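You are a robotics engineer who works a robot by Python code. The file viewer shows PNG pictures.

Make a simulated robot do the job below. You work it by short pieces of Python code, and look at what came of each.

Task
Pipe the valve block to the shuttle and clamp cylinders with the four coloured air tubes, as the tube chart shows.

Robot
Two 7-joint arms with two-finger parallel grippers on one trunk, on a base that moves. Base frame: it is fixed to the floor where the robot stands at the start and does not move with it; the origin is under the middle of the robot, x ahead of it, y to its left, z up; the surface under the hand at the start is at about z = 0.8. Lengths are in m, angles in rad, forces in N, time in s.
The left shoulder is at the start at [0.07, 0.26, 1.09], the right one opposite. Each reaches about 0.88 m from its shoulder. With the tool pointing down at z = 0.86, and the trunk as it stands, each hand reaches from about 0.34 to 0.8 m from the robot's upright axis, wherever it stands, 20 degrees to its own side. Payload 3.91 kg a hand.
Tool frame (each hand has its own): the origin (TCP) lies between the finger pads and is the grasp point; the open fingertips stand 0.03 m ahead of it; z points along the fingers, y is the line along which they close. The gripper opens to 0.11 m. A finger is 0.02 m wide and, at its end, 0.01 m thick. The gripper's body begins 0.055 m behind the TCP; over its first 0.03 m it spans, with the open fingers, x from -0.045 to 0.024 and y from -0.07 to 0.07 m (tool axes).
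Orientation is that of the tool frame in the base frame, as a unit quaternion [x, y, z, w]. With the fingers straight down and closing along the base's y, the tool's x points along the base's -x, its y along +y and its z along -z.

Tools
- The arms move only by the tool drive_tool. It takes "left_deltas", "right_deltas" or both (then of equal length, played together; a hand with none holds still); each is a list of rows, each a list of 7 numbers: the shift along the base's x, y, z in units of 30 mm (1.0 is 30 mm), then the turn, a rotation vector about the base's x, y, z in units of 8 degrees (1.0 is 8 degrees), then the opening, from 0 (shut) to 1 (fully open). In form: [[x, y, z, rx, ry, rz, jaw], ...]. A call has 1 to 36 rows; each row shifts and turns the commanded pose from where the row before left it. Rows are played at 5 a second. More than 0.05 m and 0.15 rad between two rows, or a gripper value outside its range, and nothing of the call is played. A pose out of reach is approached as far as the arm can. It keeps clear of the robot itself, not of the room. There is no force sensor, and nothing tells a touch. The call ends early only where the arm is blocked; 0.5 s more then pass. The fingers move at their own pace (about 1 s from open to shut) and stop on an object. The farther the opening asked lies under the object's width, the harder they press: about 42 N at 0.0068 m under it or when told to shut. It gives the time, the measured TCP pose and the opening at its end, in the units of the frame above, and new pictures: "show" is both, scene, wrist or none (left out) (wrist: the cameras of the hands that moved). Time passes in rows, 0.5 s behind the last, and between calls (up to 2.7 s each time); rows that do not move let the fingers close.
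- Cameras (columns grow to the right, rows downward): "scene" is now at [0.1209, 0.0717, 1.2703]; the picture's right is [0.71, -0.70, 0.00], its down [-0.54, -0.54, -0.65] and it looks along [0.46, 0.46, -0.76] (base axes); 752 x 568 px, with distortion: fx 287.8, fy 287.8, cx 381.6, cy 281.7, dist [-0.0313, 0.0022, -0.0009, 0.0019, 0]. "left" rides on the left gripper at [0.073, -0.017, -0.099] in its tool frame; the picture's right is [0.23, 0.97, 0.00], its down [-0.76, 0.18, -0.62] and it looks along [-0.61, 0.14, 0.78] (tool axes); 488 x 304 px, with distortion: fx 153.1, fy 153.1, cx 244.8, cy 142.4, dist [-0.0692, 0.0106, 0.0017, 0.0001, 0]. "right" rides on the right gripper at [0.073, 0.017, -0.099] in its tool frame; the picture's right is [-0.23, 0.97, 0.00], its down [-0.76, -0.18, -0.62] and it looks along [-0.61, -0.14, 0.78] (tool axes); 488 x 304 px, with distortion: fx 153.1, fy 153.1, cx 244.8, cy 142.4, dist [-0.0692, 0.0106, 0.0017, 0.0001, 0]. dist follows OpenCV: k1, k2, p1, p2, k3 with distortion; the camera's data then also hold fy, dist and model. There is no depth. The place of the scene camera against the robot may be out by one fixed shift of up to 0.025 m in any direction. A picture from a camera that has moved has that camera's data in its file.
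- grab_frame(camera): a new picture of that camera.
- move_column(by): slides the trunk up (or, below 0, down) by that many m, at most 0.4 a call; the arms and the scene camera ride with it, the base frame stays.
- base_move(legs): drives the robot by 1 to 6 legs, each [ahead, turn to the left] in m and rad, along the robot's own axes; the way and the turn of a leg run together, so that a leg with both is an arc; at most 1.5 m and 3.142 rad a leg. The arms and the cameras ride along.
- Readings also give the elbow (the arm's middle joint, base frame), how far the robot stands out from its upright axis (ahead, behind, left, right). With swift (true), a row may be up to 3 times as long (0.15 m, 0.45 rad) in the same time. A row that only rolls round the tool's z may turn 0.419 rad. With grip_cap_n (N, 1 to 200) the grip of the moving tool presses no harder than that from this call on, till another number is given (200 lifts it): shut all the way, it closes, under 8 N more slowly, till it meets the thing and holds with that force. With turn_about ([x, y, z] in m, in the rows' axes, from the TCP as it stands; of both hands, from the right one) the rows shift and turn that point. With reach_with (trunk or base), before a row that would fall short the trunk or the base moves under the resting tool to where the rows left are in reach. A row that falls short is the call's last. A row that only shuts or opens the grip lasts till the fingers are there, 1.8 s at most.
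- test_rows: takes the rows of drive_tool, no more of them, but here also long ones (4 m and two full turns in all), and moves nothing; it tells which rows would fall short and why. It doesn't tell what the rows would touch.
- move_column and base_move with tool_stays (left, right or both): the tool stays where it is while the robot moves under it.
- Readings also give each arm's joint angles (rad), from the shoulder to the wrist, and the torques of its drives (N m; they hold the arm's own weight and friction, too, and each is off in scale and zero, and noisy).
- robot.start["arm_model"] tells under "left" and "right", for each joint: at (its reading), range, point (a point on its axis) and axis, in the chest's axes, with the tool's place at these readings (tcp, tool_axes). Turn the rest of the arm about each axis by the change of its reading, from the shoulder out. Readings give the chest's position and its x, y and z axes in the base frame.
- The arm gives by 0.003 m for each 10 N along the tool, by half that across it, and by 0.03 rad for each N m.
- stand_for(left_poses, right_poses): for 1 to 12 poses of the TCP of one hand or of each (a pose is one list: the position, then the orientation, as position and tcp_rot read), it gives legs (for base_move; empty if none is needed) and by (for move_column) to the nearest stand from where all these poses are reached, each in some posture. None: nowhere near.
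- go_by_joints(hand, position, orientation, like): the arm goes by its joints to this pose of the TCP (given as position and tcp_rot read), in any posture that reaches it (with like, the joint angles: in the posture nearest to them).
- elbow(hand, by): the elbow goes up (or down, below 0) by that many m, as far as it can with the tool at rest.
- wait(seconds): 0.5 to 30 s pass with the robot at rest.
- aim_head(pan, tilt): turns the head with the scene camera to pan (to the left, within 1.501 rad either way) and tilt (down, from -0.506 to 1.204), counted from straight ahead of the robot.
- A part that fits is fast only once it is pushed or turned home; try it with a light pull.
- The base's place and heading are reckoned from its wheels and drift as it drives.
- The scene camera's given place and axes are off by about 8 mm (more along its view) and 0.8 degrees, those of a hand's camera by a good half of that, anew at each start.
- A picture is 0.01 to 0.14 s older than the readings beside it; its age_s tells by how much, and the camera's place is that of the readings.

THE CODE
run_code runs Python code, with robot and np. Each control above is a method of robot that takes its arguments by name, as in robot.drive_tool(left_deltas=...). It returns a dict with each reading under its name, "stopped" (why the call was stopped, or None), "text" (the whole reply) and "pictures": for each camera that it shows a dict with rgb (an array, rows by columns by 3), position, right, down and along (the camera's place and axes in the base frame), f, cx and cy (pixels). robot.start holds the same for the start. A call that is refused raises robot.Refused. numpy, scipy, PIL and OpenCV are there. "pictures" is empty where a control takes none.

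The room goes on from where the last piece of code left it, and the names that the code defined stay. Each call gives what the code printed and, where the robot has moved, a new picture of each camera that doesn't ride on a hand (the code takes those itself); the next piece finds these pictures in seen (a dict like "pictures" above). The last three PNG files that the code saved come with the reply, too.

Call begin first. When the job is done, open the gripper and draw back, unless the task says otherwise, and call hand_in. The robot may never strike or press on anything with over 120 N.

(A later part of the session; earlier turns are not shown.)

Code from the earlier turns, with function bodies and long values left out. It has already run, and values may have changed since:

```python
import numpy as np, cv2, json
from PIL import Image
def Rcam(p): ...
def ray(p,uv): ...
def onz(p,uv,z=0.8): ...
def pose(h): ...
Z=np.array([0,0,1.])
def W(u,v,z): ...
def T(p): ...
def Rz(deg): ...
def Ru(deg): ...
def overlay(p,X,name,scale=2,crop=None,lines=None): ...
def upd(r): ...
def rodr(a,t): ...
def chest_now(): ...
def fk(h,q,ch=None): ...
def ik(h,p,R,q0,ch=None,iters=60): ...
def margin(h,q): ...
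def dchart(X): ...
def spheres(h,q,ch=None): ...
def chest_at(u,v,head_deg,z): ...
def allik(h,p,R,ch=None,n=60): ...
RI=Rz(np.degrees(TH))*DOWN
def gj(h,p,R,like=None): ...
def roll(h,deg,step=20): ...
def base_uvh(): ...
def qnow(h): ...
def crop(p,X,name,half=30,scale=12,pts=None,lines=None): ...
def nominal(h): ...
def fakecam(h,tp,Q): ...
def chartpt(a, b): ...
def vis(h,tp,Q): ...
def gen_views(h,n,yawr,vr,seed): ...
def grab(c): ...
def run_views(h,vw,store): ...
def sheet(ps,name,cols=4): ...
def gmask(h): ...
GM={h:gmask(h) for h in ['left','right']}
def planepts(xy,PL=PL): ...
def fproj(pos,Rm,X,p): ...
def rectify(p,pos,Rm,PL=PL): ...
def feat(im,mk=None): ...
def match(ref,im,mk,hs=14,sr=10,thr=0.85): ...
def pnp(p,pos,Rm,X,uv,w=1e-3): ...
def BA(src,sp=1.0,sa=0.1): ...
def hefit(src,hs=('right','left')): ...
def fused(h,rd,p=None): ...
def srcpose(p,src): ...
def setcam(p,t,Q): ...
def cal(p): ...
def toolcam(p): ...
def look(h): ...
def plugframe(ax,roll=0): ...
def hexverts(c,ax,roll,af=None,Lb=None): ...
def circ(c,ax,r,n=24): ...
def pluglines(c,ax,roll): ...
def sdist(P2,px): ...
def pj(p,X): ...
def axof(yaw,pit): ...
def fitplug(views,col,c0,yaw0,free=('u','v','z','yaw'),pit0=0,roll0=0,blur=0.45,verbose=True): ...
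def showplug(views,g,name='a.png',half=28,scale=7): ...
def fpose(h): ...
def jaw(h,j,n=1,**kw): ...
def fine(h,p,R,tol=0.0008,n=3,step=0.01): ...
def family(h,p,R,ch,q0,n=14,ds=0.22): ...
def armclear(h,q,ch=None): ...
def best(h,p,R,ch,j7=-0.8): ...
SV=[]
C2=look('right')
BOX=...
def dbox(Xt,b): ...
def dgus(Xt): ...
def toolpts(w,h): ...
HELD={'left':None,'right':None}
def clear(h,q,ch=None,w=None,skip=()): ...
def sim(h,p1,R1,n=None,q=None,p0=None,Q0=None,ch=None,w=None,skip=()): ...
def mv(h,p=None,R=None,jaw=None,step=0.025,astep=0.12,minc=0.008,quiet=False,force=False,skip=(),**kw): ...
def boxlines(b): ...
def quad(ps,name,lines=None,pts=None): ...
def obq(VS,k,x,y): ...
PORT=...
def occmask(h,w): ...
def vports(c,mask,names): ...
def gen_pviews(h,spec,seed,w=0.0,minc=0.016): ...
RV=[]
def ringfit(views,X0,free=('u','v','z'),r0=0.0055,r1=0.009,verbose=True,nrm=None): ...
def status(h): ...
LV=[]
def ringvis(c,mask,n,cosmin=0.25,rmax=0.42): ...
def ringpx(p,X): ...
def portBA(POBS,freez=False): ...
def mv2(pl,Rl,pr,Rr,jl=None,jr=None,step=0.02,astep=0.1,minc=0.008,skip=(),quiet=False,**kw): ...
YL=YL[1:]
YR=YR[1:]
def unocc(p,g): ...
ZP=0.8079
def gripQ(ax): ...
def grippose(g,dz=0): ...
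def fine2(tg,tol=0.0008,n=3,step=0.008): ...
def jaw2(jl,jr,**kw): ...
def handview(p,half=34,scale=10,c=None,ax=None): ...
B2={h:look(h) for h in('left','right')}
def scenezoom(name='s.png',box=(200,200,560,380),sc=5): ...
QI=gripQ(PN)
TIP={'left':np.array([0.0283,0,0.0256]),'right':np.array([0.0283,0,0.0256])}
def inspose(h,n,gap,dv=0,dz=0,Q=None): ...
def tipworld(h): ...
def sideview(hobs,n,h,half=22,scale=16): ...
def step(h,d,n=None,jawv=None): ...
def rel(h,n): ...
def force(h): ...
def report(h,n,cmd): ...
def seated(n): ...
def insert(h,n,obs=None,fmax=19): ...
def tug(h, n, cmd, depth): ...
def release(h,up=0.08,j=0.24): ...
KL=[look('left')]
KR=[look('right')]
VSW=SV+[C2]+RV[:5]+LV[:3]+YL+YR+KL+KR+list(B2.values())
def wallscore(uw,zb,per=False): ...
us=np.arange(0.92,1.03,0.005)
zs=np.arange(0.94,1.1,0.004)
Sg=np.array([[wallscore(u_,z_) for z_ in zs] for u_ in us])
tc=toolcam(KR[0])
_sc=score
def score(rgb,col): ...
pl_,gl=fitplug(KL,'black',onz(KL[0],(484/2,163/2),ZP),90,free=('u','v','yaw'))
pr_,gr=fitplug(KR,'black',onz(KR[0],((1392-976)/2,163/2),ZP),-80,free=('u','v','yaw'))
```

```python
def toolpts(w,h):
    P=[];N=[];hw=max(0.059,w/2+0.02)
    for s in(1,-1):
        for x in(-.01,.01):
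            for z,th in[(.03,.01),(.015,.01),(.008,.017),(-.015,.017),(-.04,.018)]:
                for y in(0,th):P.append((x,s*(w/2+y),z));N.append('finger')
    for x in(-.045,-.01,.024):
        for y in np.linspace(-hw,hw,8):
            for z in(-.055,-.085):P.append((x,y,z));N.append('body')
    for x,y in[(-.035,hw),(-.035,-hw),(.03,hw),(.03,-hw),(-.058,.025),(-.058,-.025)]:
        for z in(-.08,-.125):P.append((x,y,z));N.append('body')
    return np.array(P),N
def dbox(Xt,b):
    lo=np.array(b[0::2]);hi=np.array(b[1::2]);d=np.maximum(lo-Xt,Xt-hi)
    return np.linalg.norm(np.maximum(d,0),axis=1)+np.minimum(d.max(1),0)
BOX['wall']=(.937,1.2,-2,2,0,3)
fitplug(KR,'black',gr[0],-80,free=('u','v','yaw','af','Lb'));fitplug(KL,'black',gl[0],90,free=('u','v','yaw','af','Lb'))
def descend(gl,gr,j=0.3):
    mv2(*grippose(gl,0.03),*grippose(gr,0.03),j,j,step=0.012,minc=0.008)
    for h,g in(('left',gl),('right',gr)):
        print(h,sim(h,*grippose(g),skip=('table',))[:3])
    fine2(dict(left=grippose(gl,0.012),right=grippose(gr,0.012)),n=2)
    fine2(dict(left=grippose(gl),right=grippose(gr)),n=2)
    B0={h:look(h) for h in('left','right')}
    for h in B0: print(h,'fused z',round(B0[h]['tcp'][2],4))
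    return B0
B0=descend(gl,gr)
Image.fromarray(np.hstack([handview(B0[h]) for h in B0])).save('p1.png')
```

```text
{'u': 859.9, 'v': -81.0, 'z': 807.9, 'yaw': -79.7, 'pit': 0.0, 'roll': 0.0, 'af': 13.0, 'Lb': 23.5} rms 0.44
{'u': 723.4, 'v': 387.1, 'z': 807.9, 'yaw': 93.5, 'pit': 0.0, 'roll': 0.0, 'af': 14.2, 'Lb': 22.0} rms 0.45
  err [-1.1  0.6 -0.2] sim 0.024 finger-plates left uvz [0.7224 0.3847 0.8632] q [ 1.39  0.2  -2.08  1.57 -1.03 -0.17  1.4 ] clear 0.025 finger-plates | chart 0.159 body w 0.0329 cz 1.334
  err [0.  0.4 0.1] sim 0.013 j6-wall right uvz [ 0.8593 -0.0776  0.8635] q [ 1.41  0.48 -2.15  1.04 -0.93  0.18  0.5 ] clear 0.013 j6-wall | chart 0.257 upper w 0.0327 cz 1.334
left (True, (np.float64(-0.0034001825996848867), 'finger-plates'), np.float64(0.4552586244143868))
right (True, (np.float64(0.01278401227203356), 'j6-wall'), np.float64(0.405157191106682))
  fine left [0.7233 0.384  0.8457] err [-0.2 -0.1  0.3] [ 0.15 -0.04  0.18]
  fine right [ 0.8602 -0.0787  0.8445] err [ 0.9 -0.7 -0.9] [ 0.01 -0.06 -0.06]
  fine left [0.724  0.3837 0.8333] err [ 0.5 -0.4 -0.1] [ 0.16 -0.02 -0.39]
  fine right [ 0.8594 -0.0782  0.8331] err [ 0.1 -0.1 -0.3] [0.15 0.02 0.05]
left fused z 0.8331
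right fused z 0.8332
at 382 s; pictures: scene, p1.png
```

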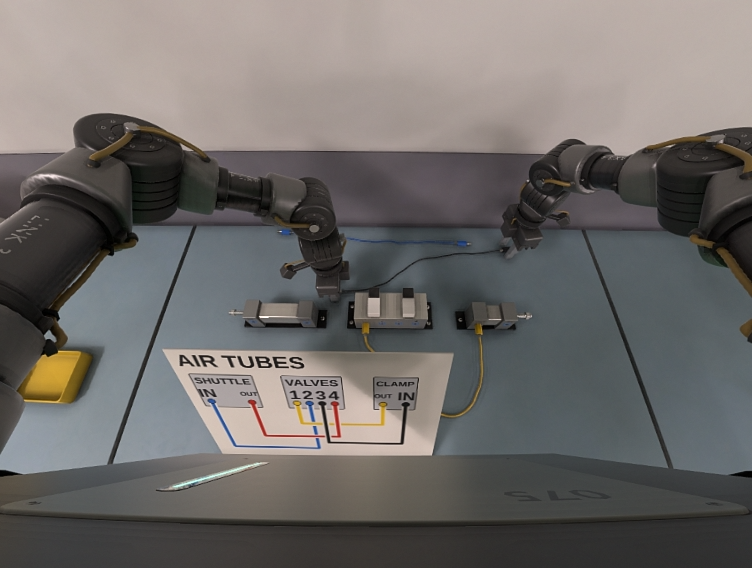

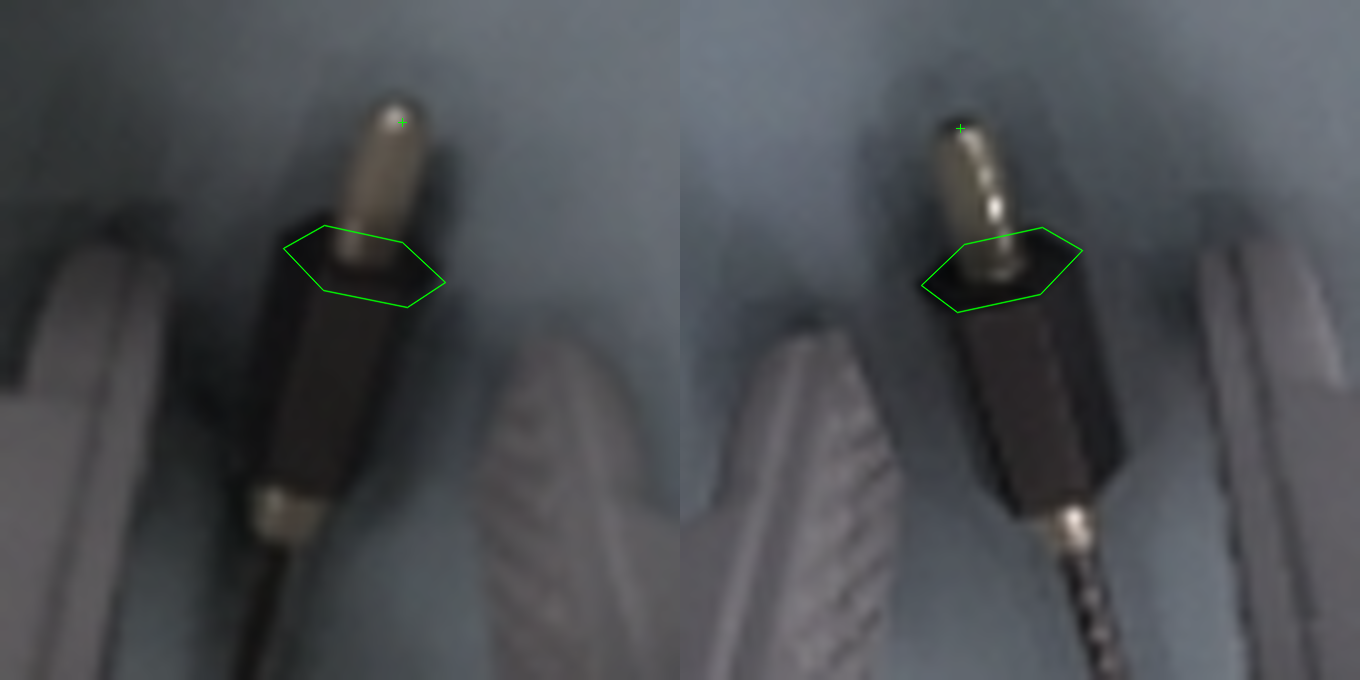

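```python
BOX.pop('plates');BOX.update(plC=(.622,.675,-.065,.08,.8,.809),plV=(.621,.702,.143,.345,.8,.809),plS=(.620,.672,.395,.60,.8,.809))
def grasp_lift(col,B0,dl=W(0,-0.006,0.04),dr=W(-0.006,0.006,0.04)):
    jaw2(0,0);B1={h:look(h) for h in('left','right')};HELD.update(left=col,right=col)
    for h in B0:
        TIP[h]=np.array([0.0283,0,(B0[h]['tcp'][2]+B1[h]['tcp'][2])/2-ZP]);print(h,TIP[h])
    pl,Ql=pose('left');pr,Qr=pose('right')
    mv2(pl+dl,Ql,pr+dr,Qr,step=0.01,skip=('table',))
    B2={h:look(h) for h in('left','right')}
    Image.fromarray(np.vstack([np.hstack([handview(B[h],30,9) for B in(B0,B1,B2)]) for h in B0])).save('p1.png')
    return B2
B2=grasp_lift('black',B0)
mv2(W(0.735,0.365,0.98),Rz(-100)*RI,W(0.81,-0.06,0.98),Rz(115)*RI)
mv2(W(0.74,0.31,1.0),Rz(-140)*RI,W(0.77,-0.06,1.0),Rz(145)*RI)
mv2(W(0.72,0.25,1.0),QI,W(0.72,-0.06,1.0),QI)
scenezoom(box=(260,200,620,440),sc=4);
```

```text
widths 0.0144 0.0145
left [0.0283 0.     0.0251]
right [0.0283 0.     0.0259]
  err [-1.1 -0.   0.9] sim 0.028 body-valve left uvz [0.7229 0.3785 0.8743] q [ 1.41  0.18 -2.06  1.59 -1.05 -0.17  1.44] clear 0.038 finger-shut | chart 0.153 body w 0.0144 cz 1.3349
  err [1.1 0.5 0.1] sim 0.015 j6-wall right uvz [ 0.8548 -0.0725  0.8742] q [ 1.42  0.5  -2.11  1.09 -0.96  0.15  0.52] clear 0.019 j6-wall | chart 0.261 upper w 0.0145 cz 1.3349
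  err [ 2.1 -0.8 -1.8] sim 0.038 plug-valve left uvz [0.7371 0.3642 0.9782] q [ 1.63  0.18 -2.    1.72 -1.14 -0.    1.34] clear 0.072 plug-sol | chart 0.138 body w 0.0144 cz 1.3348
  err [-0.7  1.1 -1.4] sim 0.023 body-wall right uvz [ 0.8093 -0.0589  0.9786] q [ 1.68  0.64 -2.13  1.56 -1.08  0.09  0.5 ] clear 0.059 j5-wall | chart 0.290 upper w 0.0145 cz 1.3348
  err [-0.5  1.4  1.1] sim 0.066 plug-sol left uvz [0.7395 0.3114 1.0011] q [ 1.7   0.04 -2.03  1.66 -1.1   0.09  0.71] clear 0.072 plug-sol | chart 0.155 body w 0.0144 cz 1.3347
  err [ 0.8 -1.3  0.7] sim 0.066 j5-wall right uvz [ 0.7708 -0.0613  1.0007] q [ 1.76  0.72 -2.16  1.76 -1.08  0.06  0.08] clear 0.075 cam-wall | chart 0.294 body w 0.0145 cz 1.3347
  err [ 0.6 -0.8 -0.3] sim 0.069 plug-sol left uvz [0.7206 0.2492 0.9997] q [ 1.72 -0.14 -2.09  1.59 -1.03  0.14  0.14] clear 0.067 plug-sol | chart 0.166 body w 0.0144 cz 1.3385
  err [-1.   1.9 -1.7] sim 0.079 cam-wall right uvz [ 0.719  -0.0581  0.9983] q [ 1.76  0.78 -2.17  1.97 -1.09 -0.05 -0.43] clear 0.097 plug-clamp | chart 0.223 body w 0.0145 cz 1.3385
at 390 s; pictures: scene, p1.png, s.png
```

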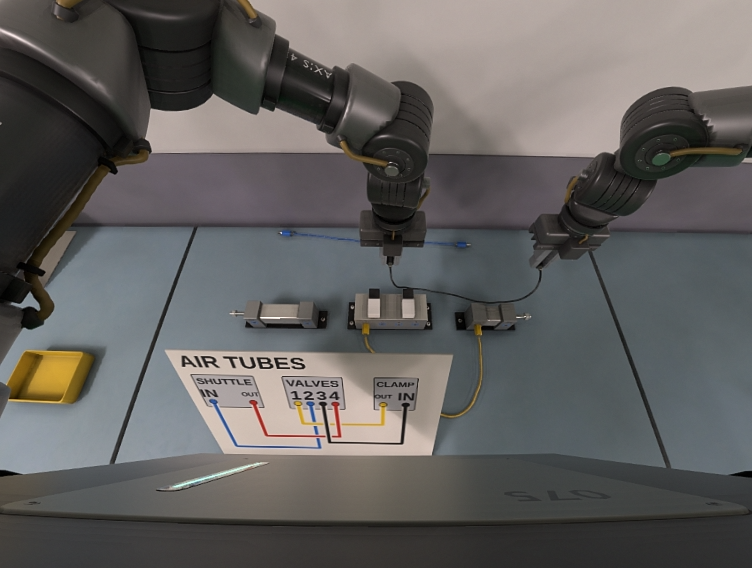

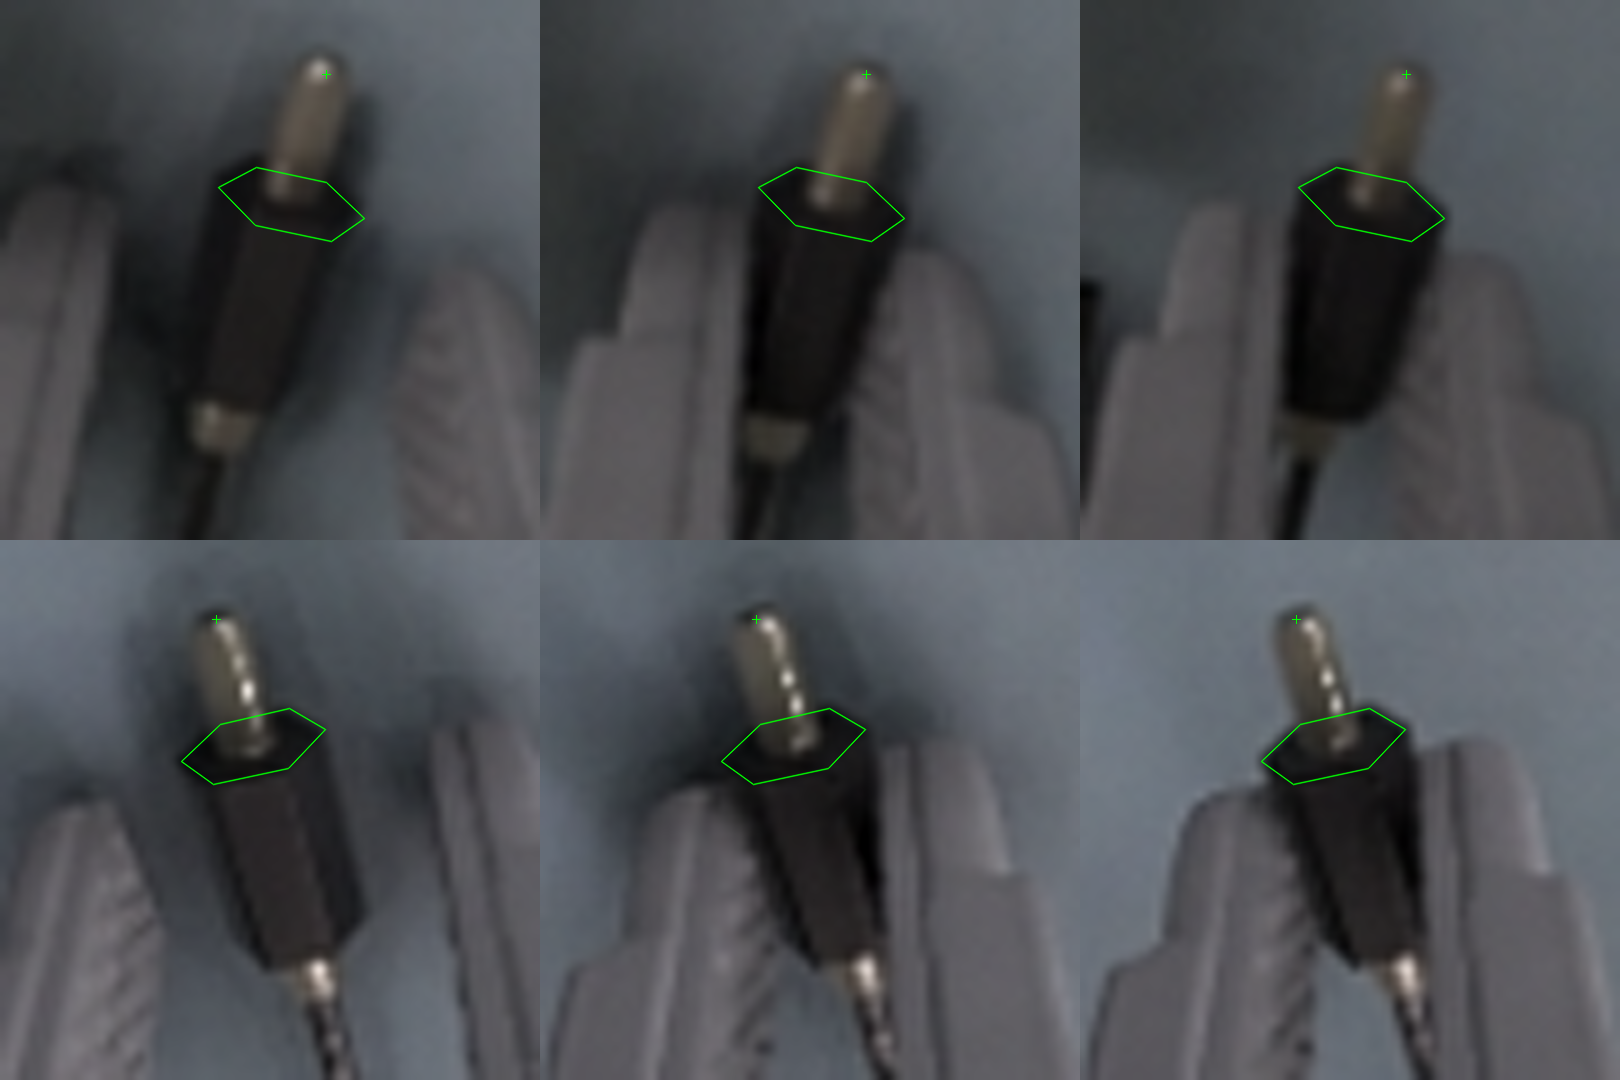

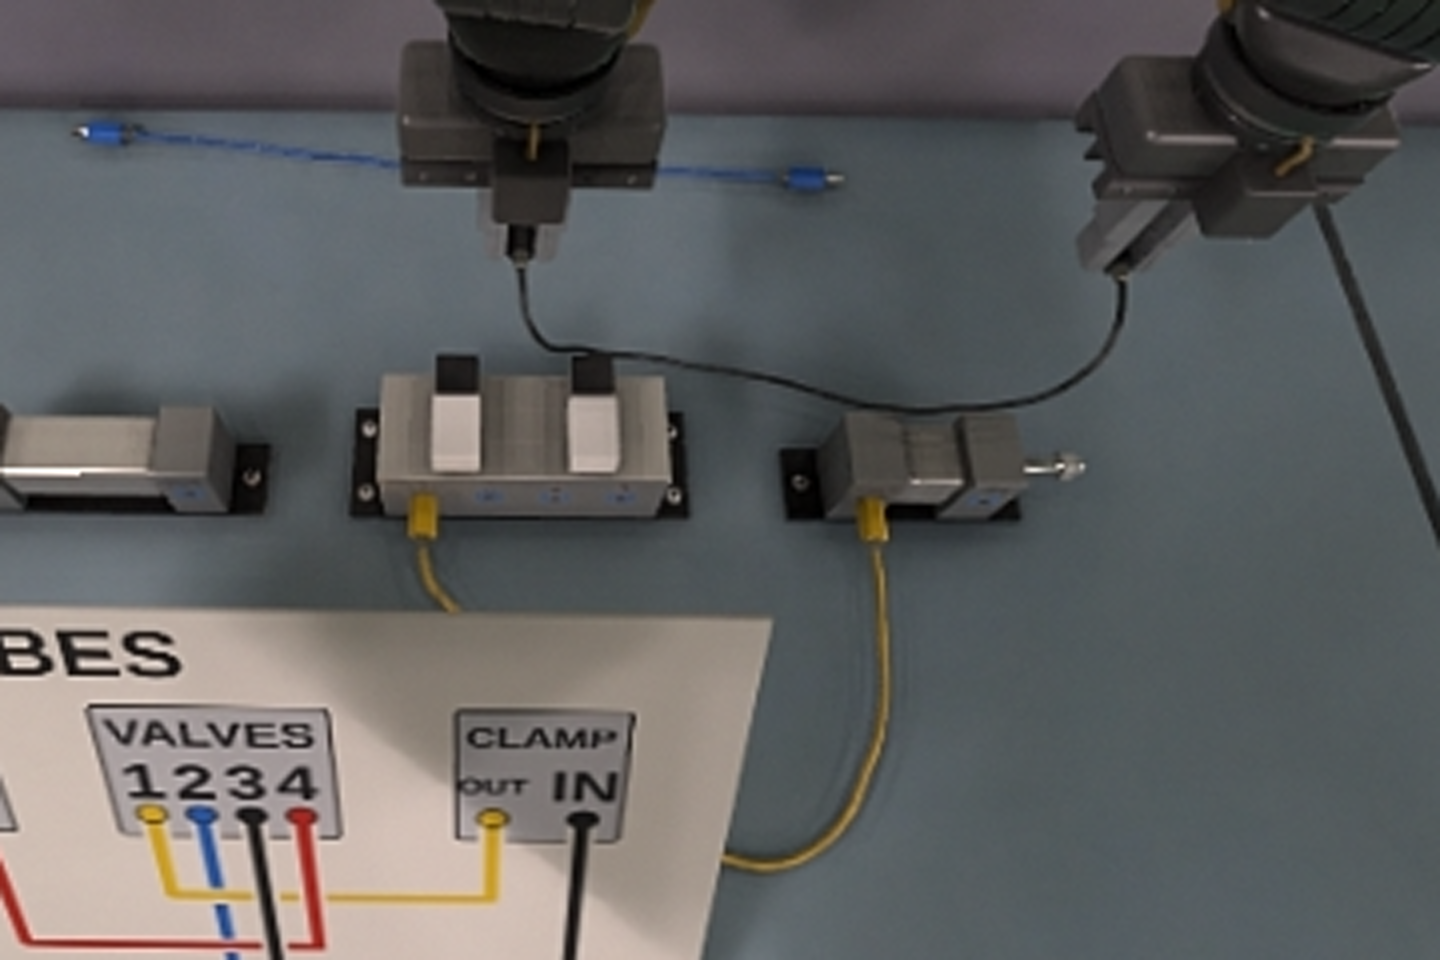

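```python
TIP['left'][0]=0.0275
mv2(W(0.73,0.27,1.09),QI,W(0.73,-0.07,1.09),QI)
mv2(W(0.66,0.26,1.09),QI,W(0.66,-0.08,1.09),QI,step=0.015)
scenezoom('s1.png',box=(260,200,620,440),sc=4);a=[look('left'),look('right')]
mv2(W(0.605,0.235,1.08),QI,W(0.60,-0.08,1.08),QI,step=0.012)
scenezoom(box=(260,200,620,440),sc=4);
quad(a+[look('left'),look('right')],'p1.png')
```

```text
err [-2.3  0.1 -0.1] sim 0.082 plug-sol left uvz [0.7277 0.2701 1.0899] q [ 1.91 -0.05 -2.    1.7  -1.09  0.28  0.16] clear 0.099 cam-wall | chart 0.201 body w 0.0144 cz 1.3376
  err [ 0.  -1.8  1.6] sim 0.097 cam-wall right uvz [ 0.73   -0.0718  1.0916] q [ 1.98  0.82 -2.14  2.01 -1.22  0.14 -0.43] clear 0.097 cam-wall | chart 0.261 body w 0.0145 cz 1.3376
  err [ 0.4 -1.5  0.8] sim 0.113 cam-wall left uvz [0.6604 0.2585 1.0908] q [ 1.91 -0.07 -1.92  1.91 -1.11  0.2   0.39] clear 0.129 plug-chart | chart 0.145 body w 0.0144 cz 1.3374
  err [1.9 1.1 0.4] sim 0.111 cam-wall right uvz [ 0.6619 -0.0789  1.0904] q [ 2.01  0.94 -2.13  2.27 -1.26  0.08 -0.3 ] clear 0.165 cam-wall | chart 0.222 body w 0.0145 cz 1.3374
  err [ 0.4  2.9 -0.4] sim 0.073 plug-chart left uvz [0.6054 0.2379 1.0796] q [ 1.89 -0.16 -1.88  2.02 -1.11  0.13  0.58] clear 0.073 plug-chart | chart 0.096 body w 0.0144 cz 1.3376
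  err [-2.2 -1.1 -0.1] sim 0.177 cam-wall right uvz [ 0.5978 -0.0811  1.0799] q [ 2.06  0.99 -2.23  2.51 -1.22 -0.04 -0.14] clear 0.178 plug-clamp | chart 0.188 body w 0.0145 cz 1.3376
at 396 s; pictures: scene, s1.png, s.png, p1.png
```

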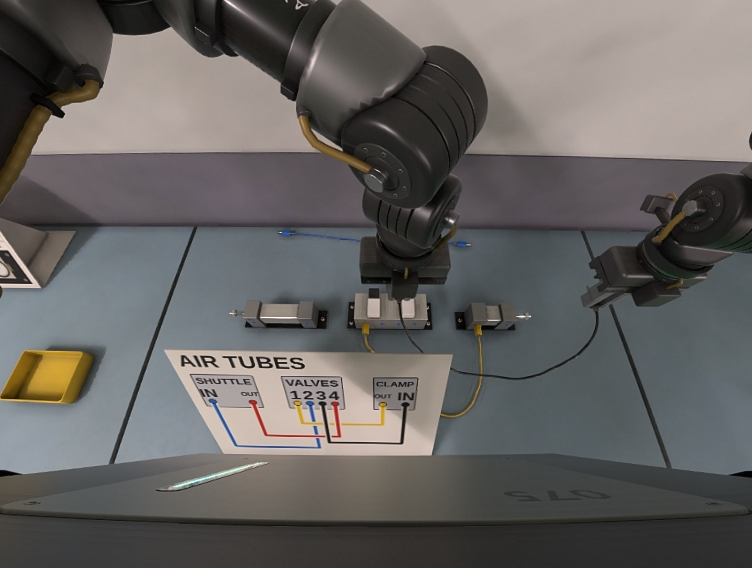

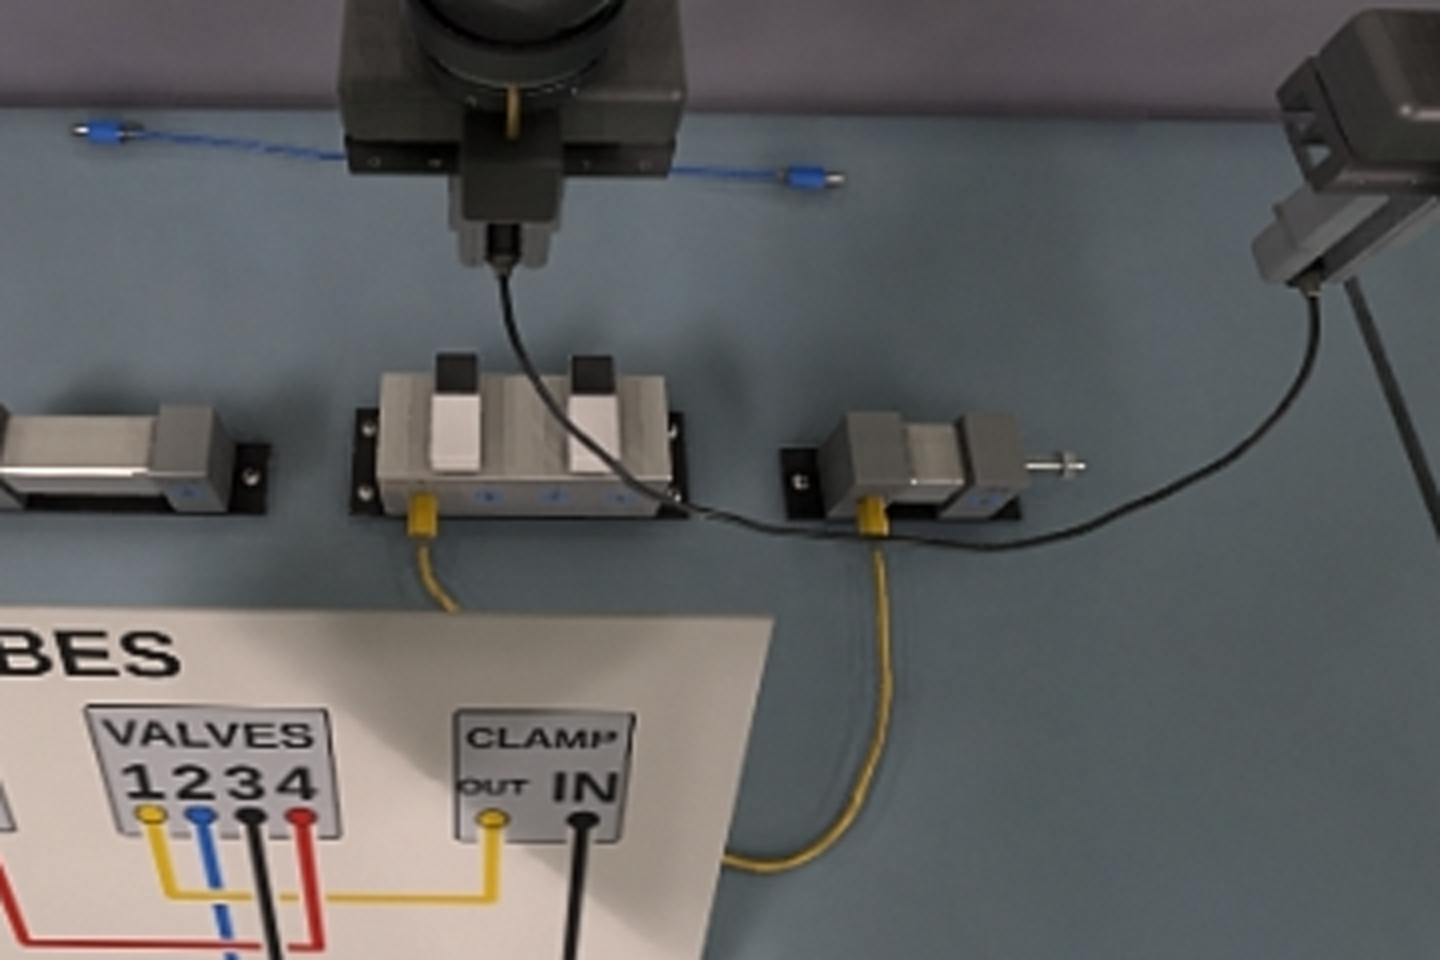

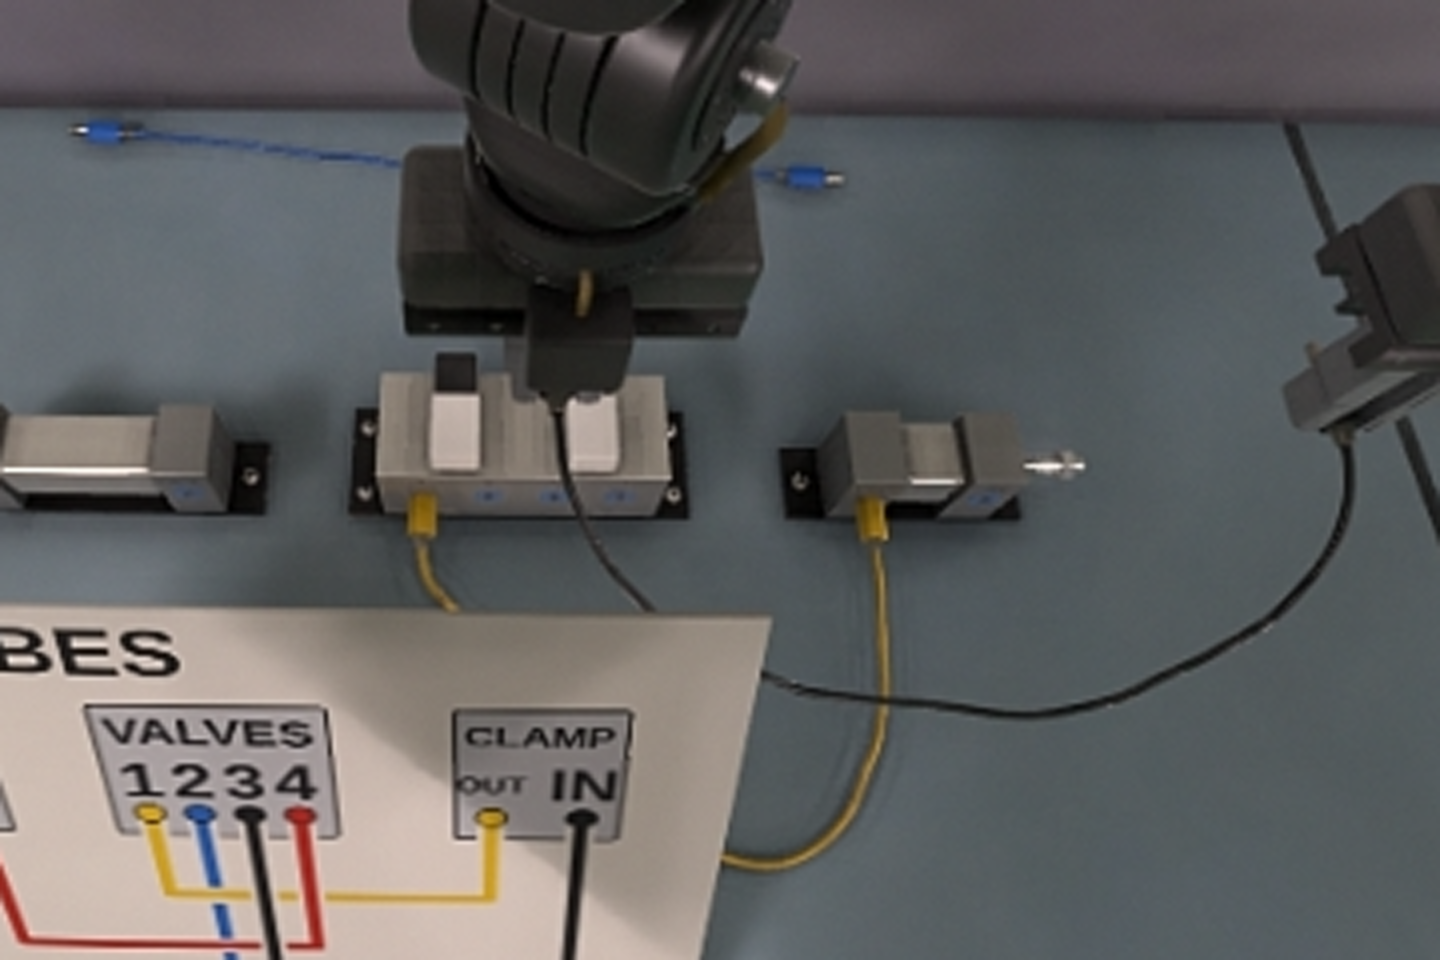

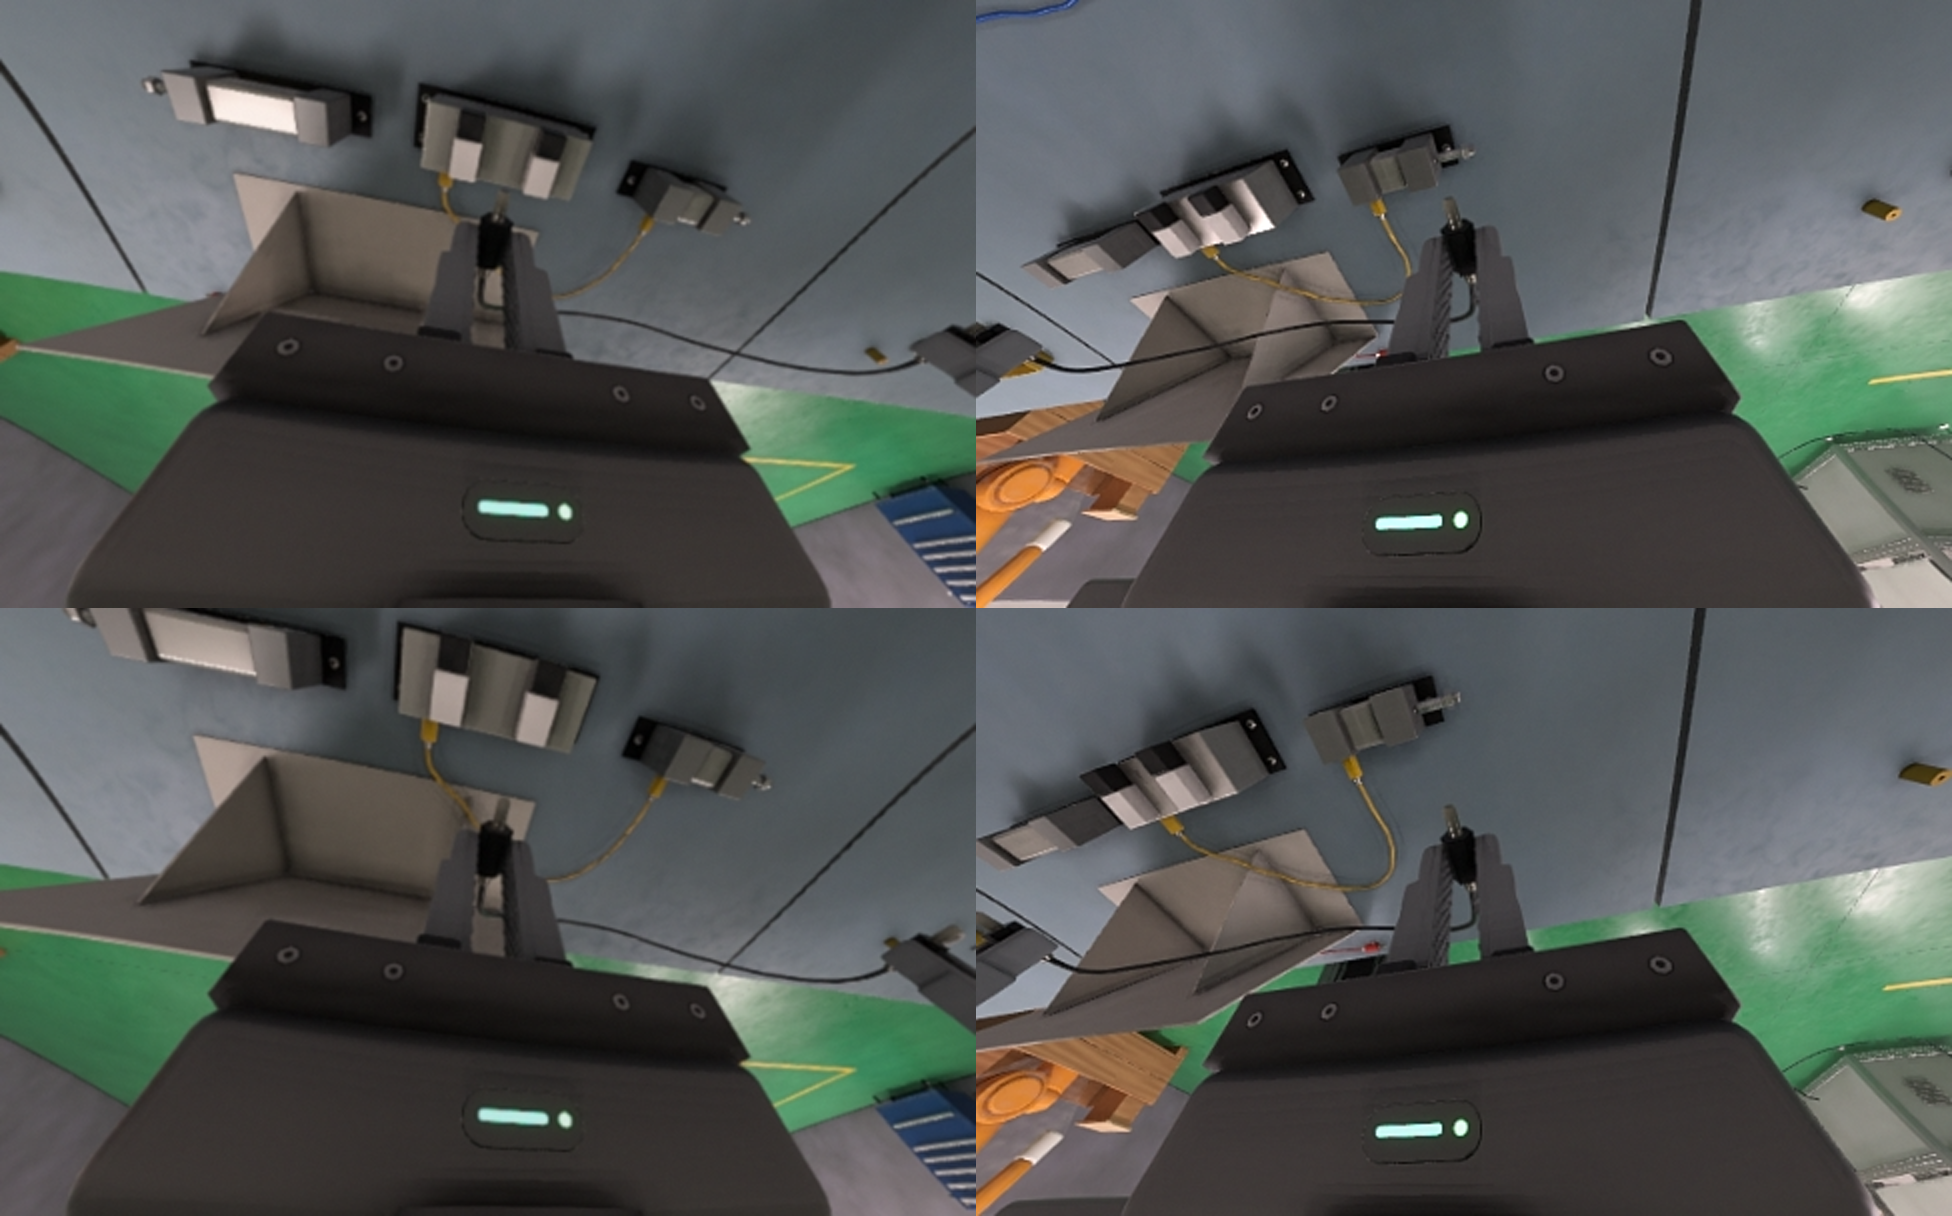

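```python
def addplug(n):
    u,v,z=T(PORT[n]);BOX['plug'+n]=(u-0.034,u,v-0.008,v+0.008,z-0.008,z+0.008)
addplug('V1');addplug('CO')
SKB=('valve','sol','clamp','shut')
p,Q=inspose('left','V3',0.008)
mv2(W(0.60,0.225,0.99),QI,W(0.57,-0.07,0.99),QI,step=0.015)
mv2(p+Z*0.06,Q,W(0.53,-0.05,0.92),Rz(165)*RI,step=0.012,skip=SKB)
mv2(p,Q,W(0.51,-0.02,0.88),Rz(150)*RI,step=0.01,skip=SKB)
fine2(dict(left=(p,Q)),n=2)
a,b,o=sideview('right','V3','left')
Image.fromarray(np.hstack([a,b])).save('p3.png')
quad([look('left'),o],'p1.png')
```

```text
err [-0.4 -2.4 -2.5] sim 0.030 body-chart left uvz [0.5996 0.2226 0.9875] q [ 1.69 -0.26 -2.04  1.89 -1.07 -0.04  0.52] clear 0.029 body-chart | chart 0.045 body w 0.0144 cz 1.341
  err [1.1 0.  0.7] sim 0.097 plug-clamp right uvz [ 0.5711 -0.07    0.9907] q [ 1.71  0.94 -2.25  2.46 -1.14 -0.38 -0.15] clear 0.096 plug-clamp | chart 0.142 body w 0.0145 cz 1.341
  err [-0.5 -0.   1.8] sim 0.022 body-chart left uvz [0.5907 0.2241 0.9295] q [ 1.52 -0.25 -2.07  1.81 -1.11 -0.17  0.45] clear 0.010 plug-sol | chart 0.041 wrist w 0.0144 cz 1.3367
  err [-1.1 -0.5 -0.6] sim 0.086 plug-table right uvz [ 0.5289 -0.0505  0.9194] q [ 1.4   0.88 -2.19  2.43 -1.11 -0.62  0.14] clear 0.073 plug-clamp | chart 0.125 body w 0.0145 cz 1.3367
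  err [0.3 0.1 0.3] sim 0.025 j6-chart left uvz [0.5916 0.2242 0.868 ] q [ 1.35 -0.23 -2.1   1.67 -1.11 -0.26  0.31] clear 0.004 plug-valve | chart 0.031 j6 w 0.0144 cz 1.3339
  err [ 0.3 -0.1  1.5] sim 0.046 plug-table right uvz [ 0.5103 -0.0201  0.8815] q [ 1.28  0.74 -2.21  2.38 -1.08 -0.74  0.49] clear 0.047 plug-table | chart 0.105 j6 w 0.0145 cz 1.3339
  fine left [0.5902 0.2228 0.8687] err [-1.1 -1.3  0.9] [-0.19  0.08 -0.31]
at 403 s; pictures: scene, p3.png, p1.png
```

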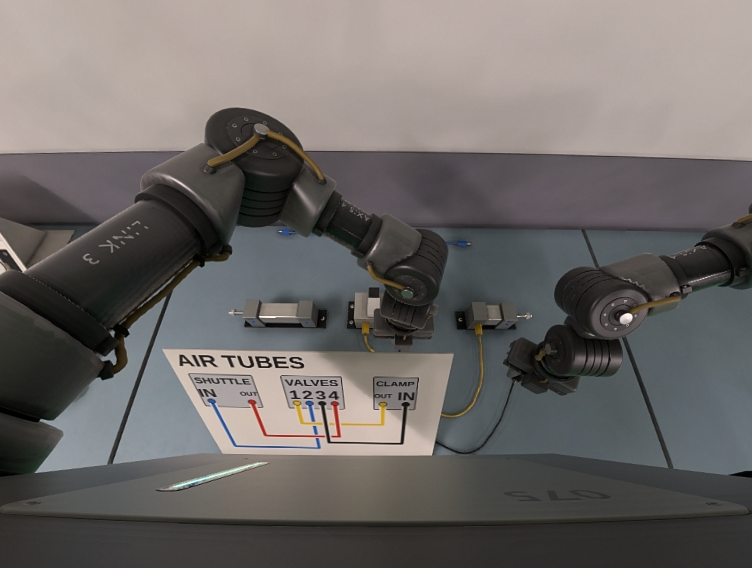

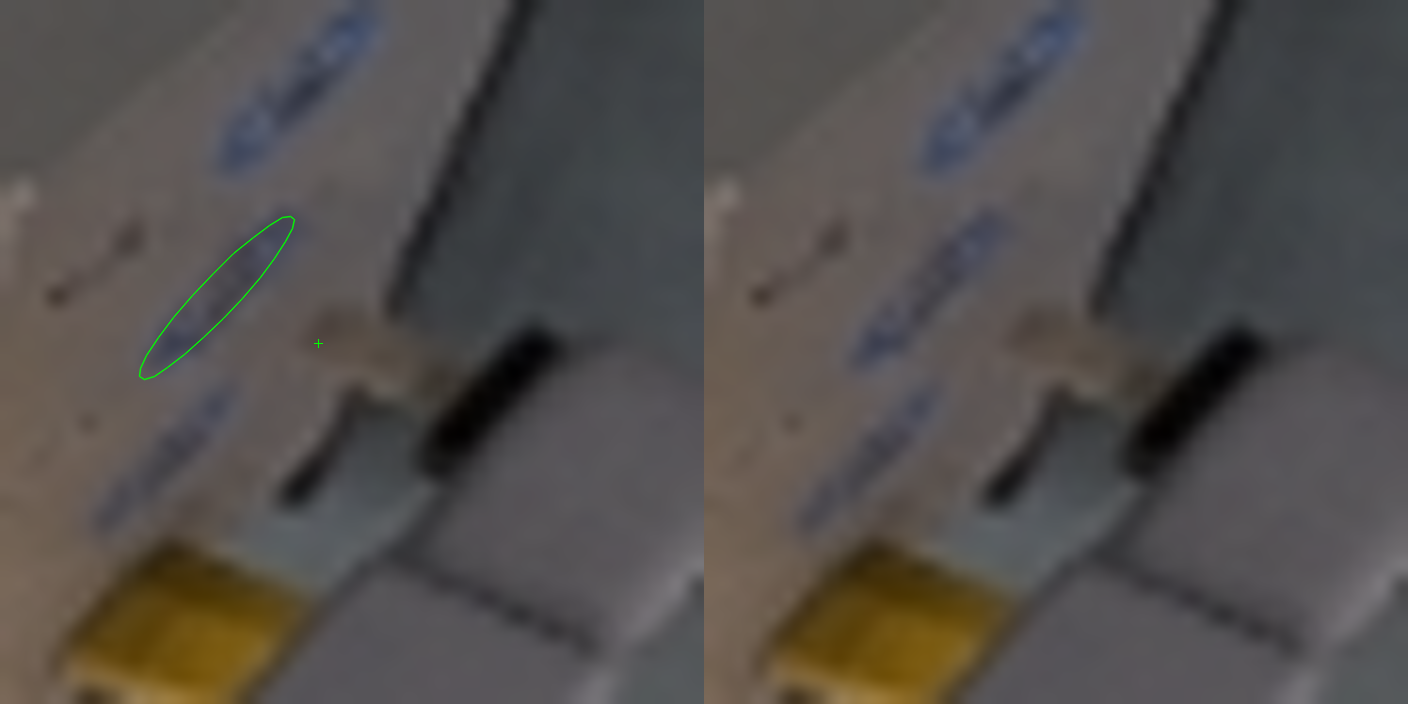

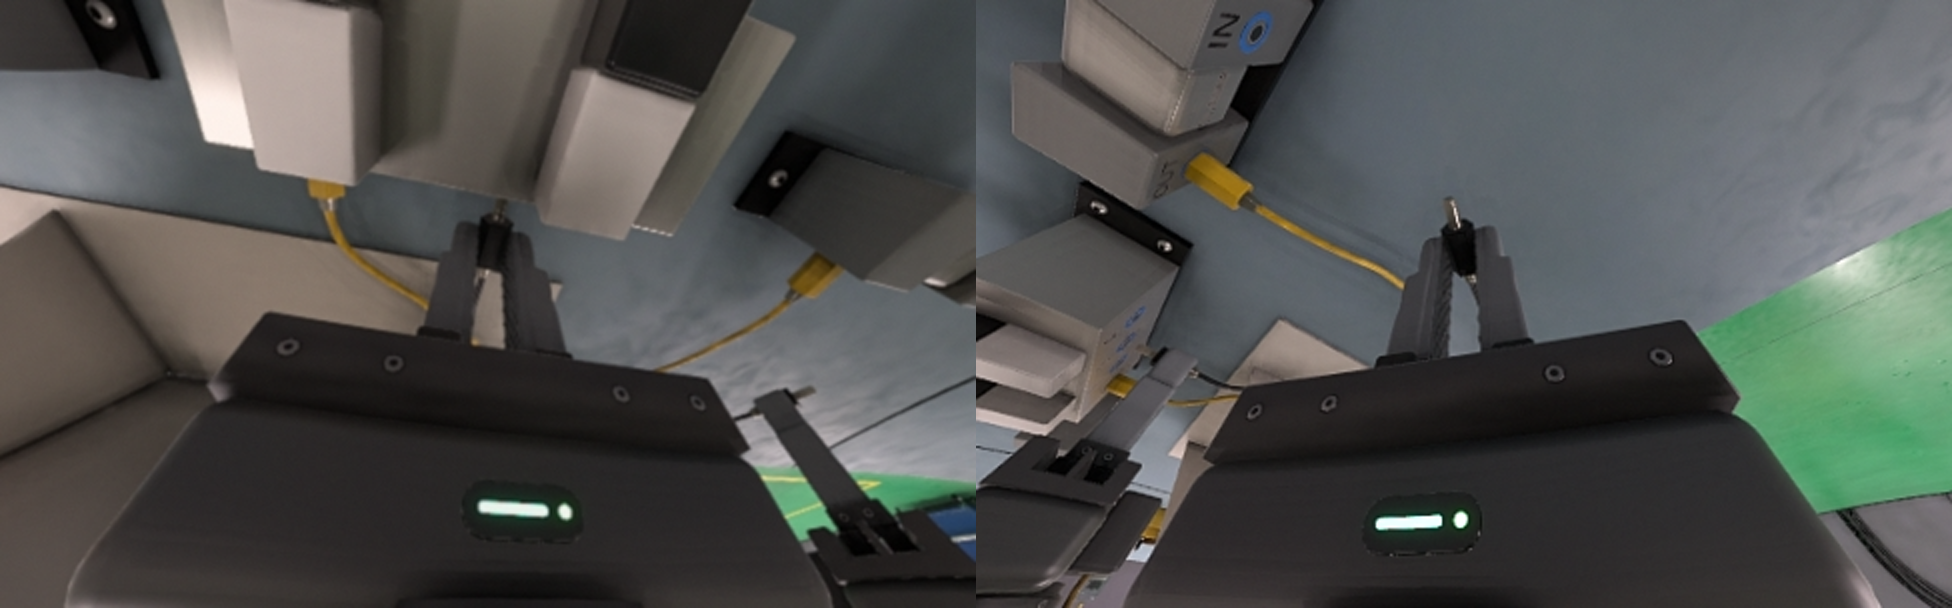

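```python
ok,cmd,dep=insert('left','V3','right');print(ok)
```

```text
cmd -2.5 tip [-3.1 -0.  -0. ] rot [-0.21  0.07 -0.31] w 0.0144 F [0. 0. 0.] Fax 0.0
cmd 0.5 tip [-0.9  0.4 -0. ] rot [-0.24  0.28 -0.42] w 0.0144 F [2.1 2.1 1.1] Fax 2.3
cmd 3.5 tip [ 2.2 -0.   0.3] rot [-0.2   0.26 -0.43] w 0.0144 F [ 3.3  1.9 -1.5] Fax 3.0
cmd 6.5 tip [ 5.5 -0.2 -0.1] rot [-0.31  0.32 -0.45] w 0.0144 F [4.  4.  0.9] Fax 4.7
cmd 9.5 tip [ 6.9 -0.1 -0.3] rot [-0.26  0.5  -0.52] w 0.0144 F [ 7.2  3.  -1.5] Fax 6.5
cmd 12.5 tip [ 7.4 -0.8 -0.2] rot [-0.21  0.71 -0.69] w 0.0144 F [10.2  3.  -2.3] Fax 9.0
cmd 15.5 tip [ 7.7 -0.7 -0.1] rot [-0.44  0.84 -0.72] w 0.0144 F [12.6  4.2 -6.4] Fax 10.8
cmd 18.5 tip [11.4 -1.  -0.8] rot [-0.25  0.74 -0.53] w 0.0144 F [11.6  3.  -5.2] Fax 10.1
cmd 21.5 tip [11.1 -1.1  0.1] rot [-0.25  1.15 -0.63] w 0.0144 F [19.3  1.9 -7.7] Fax 15.7
cmd 24.5 tip [11.4 -1.1 -0.4] rot [-0.25  1.51 -0.74] w 0.0144 F [24.1  1.6 -8.1] Fax 19.9
True
at 410 s; pictures: scene, p2.png
```

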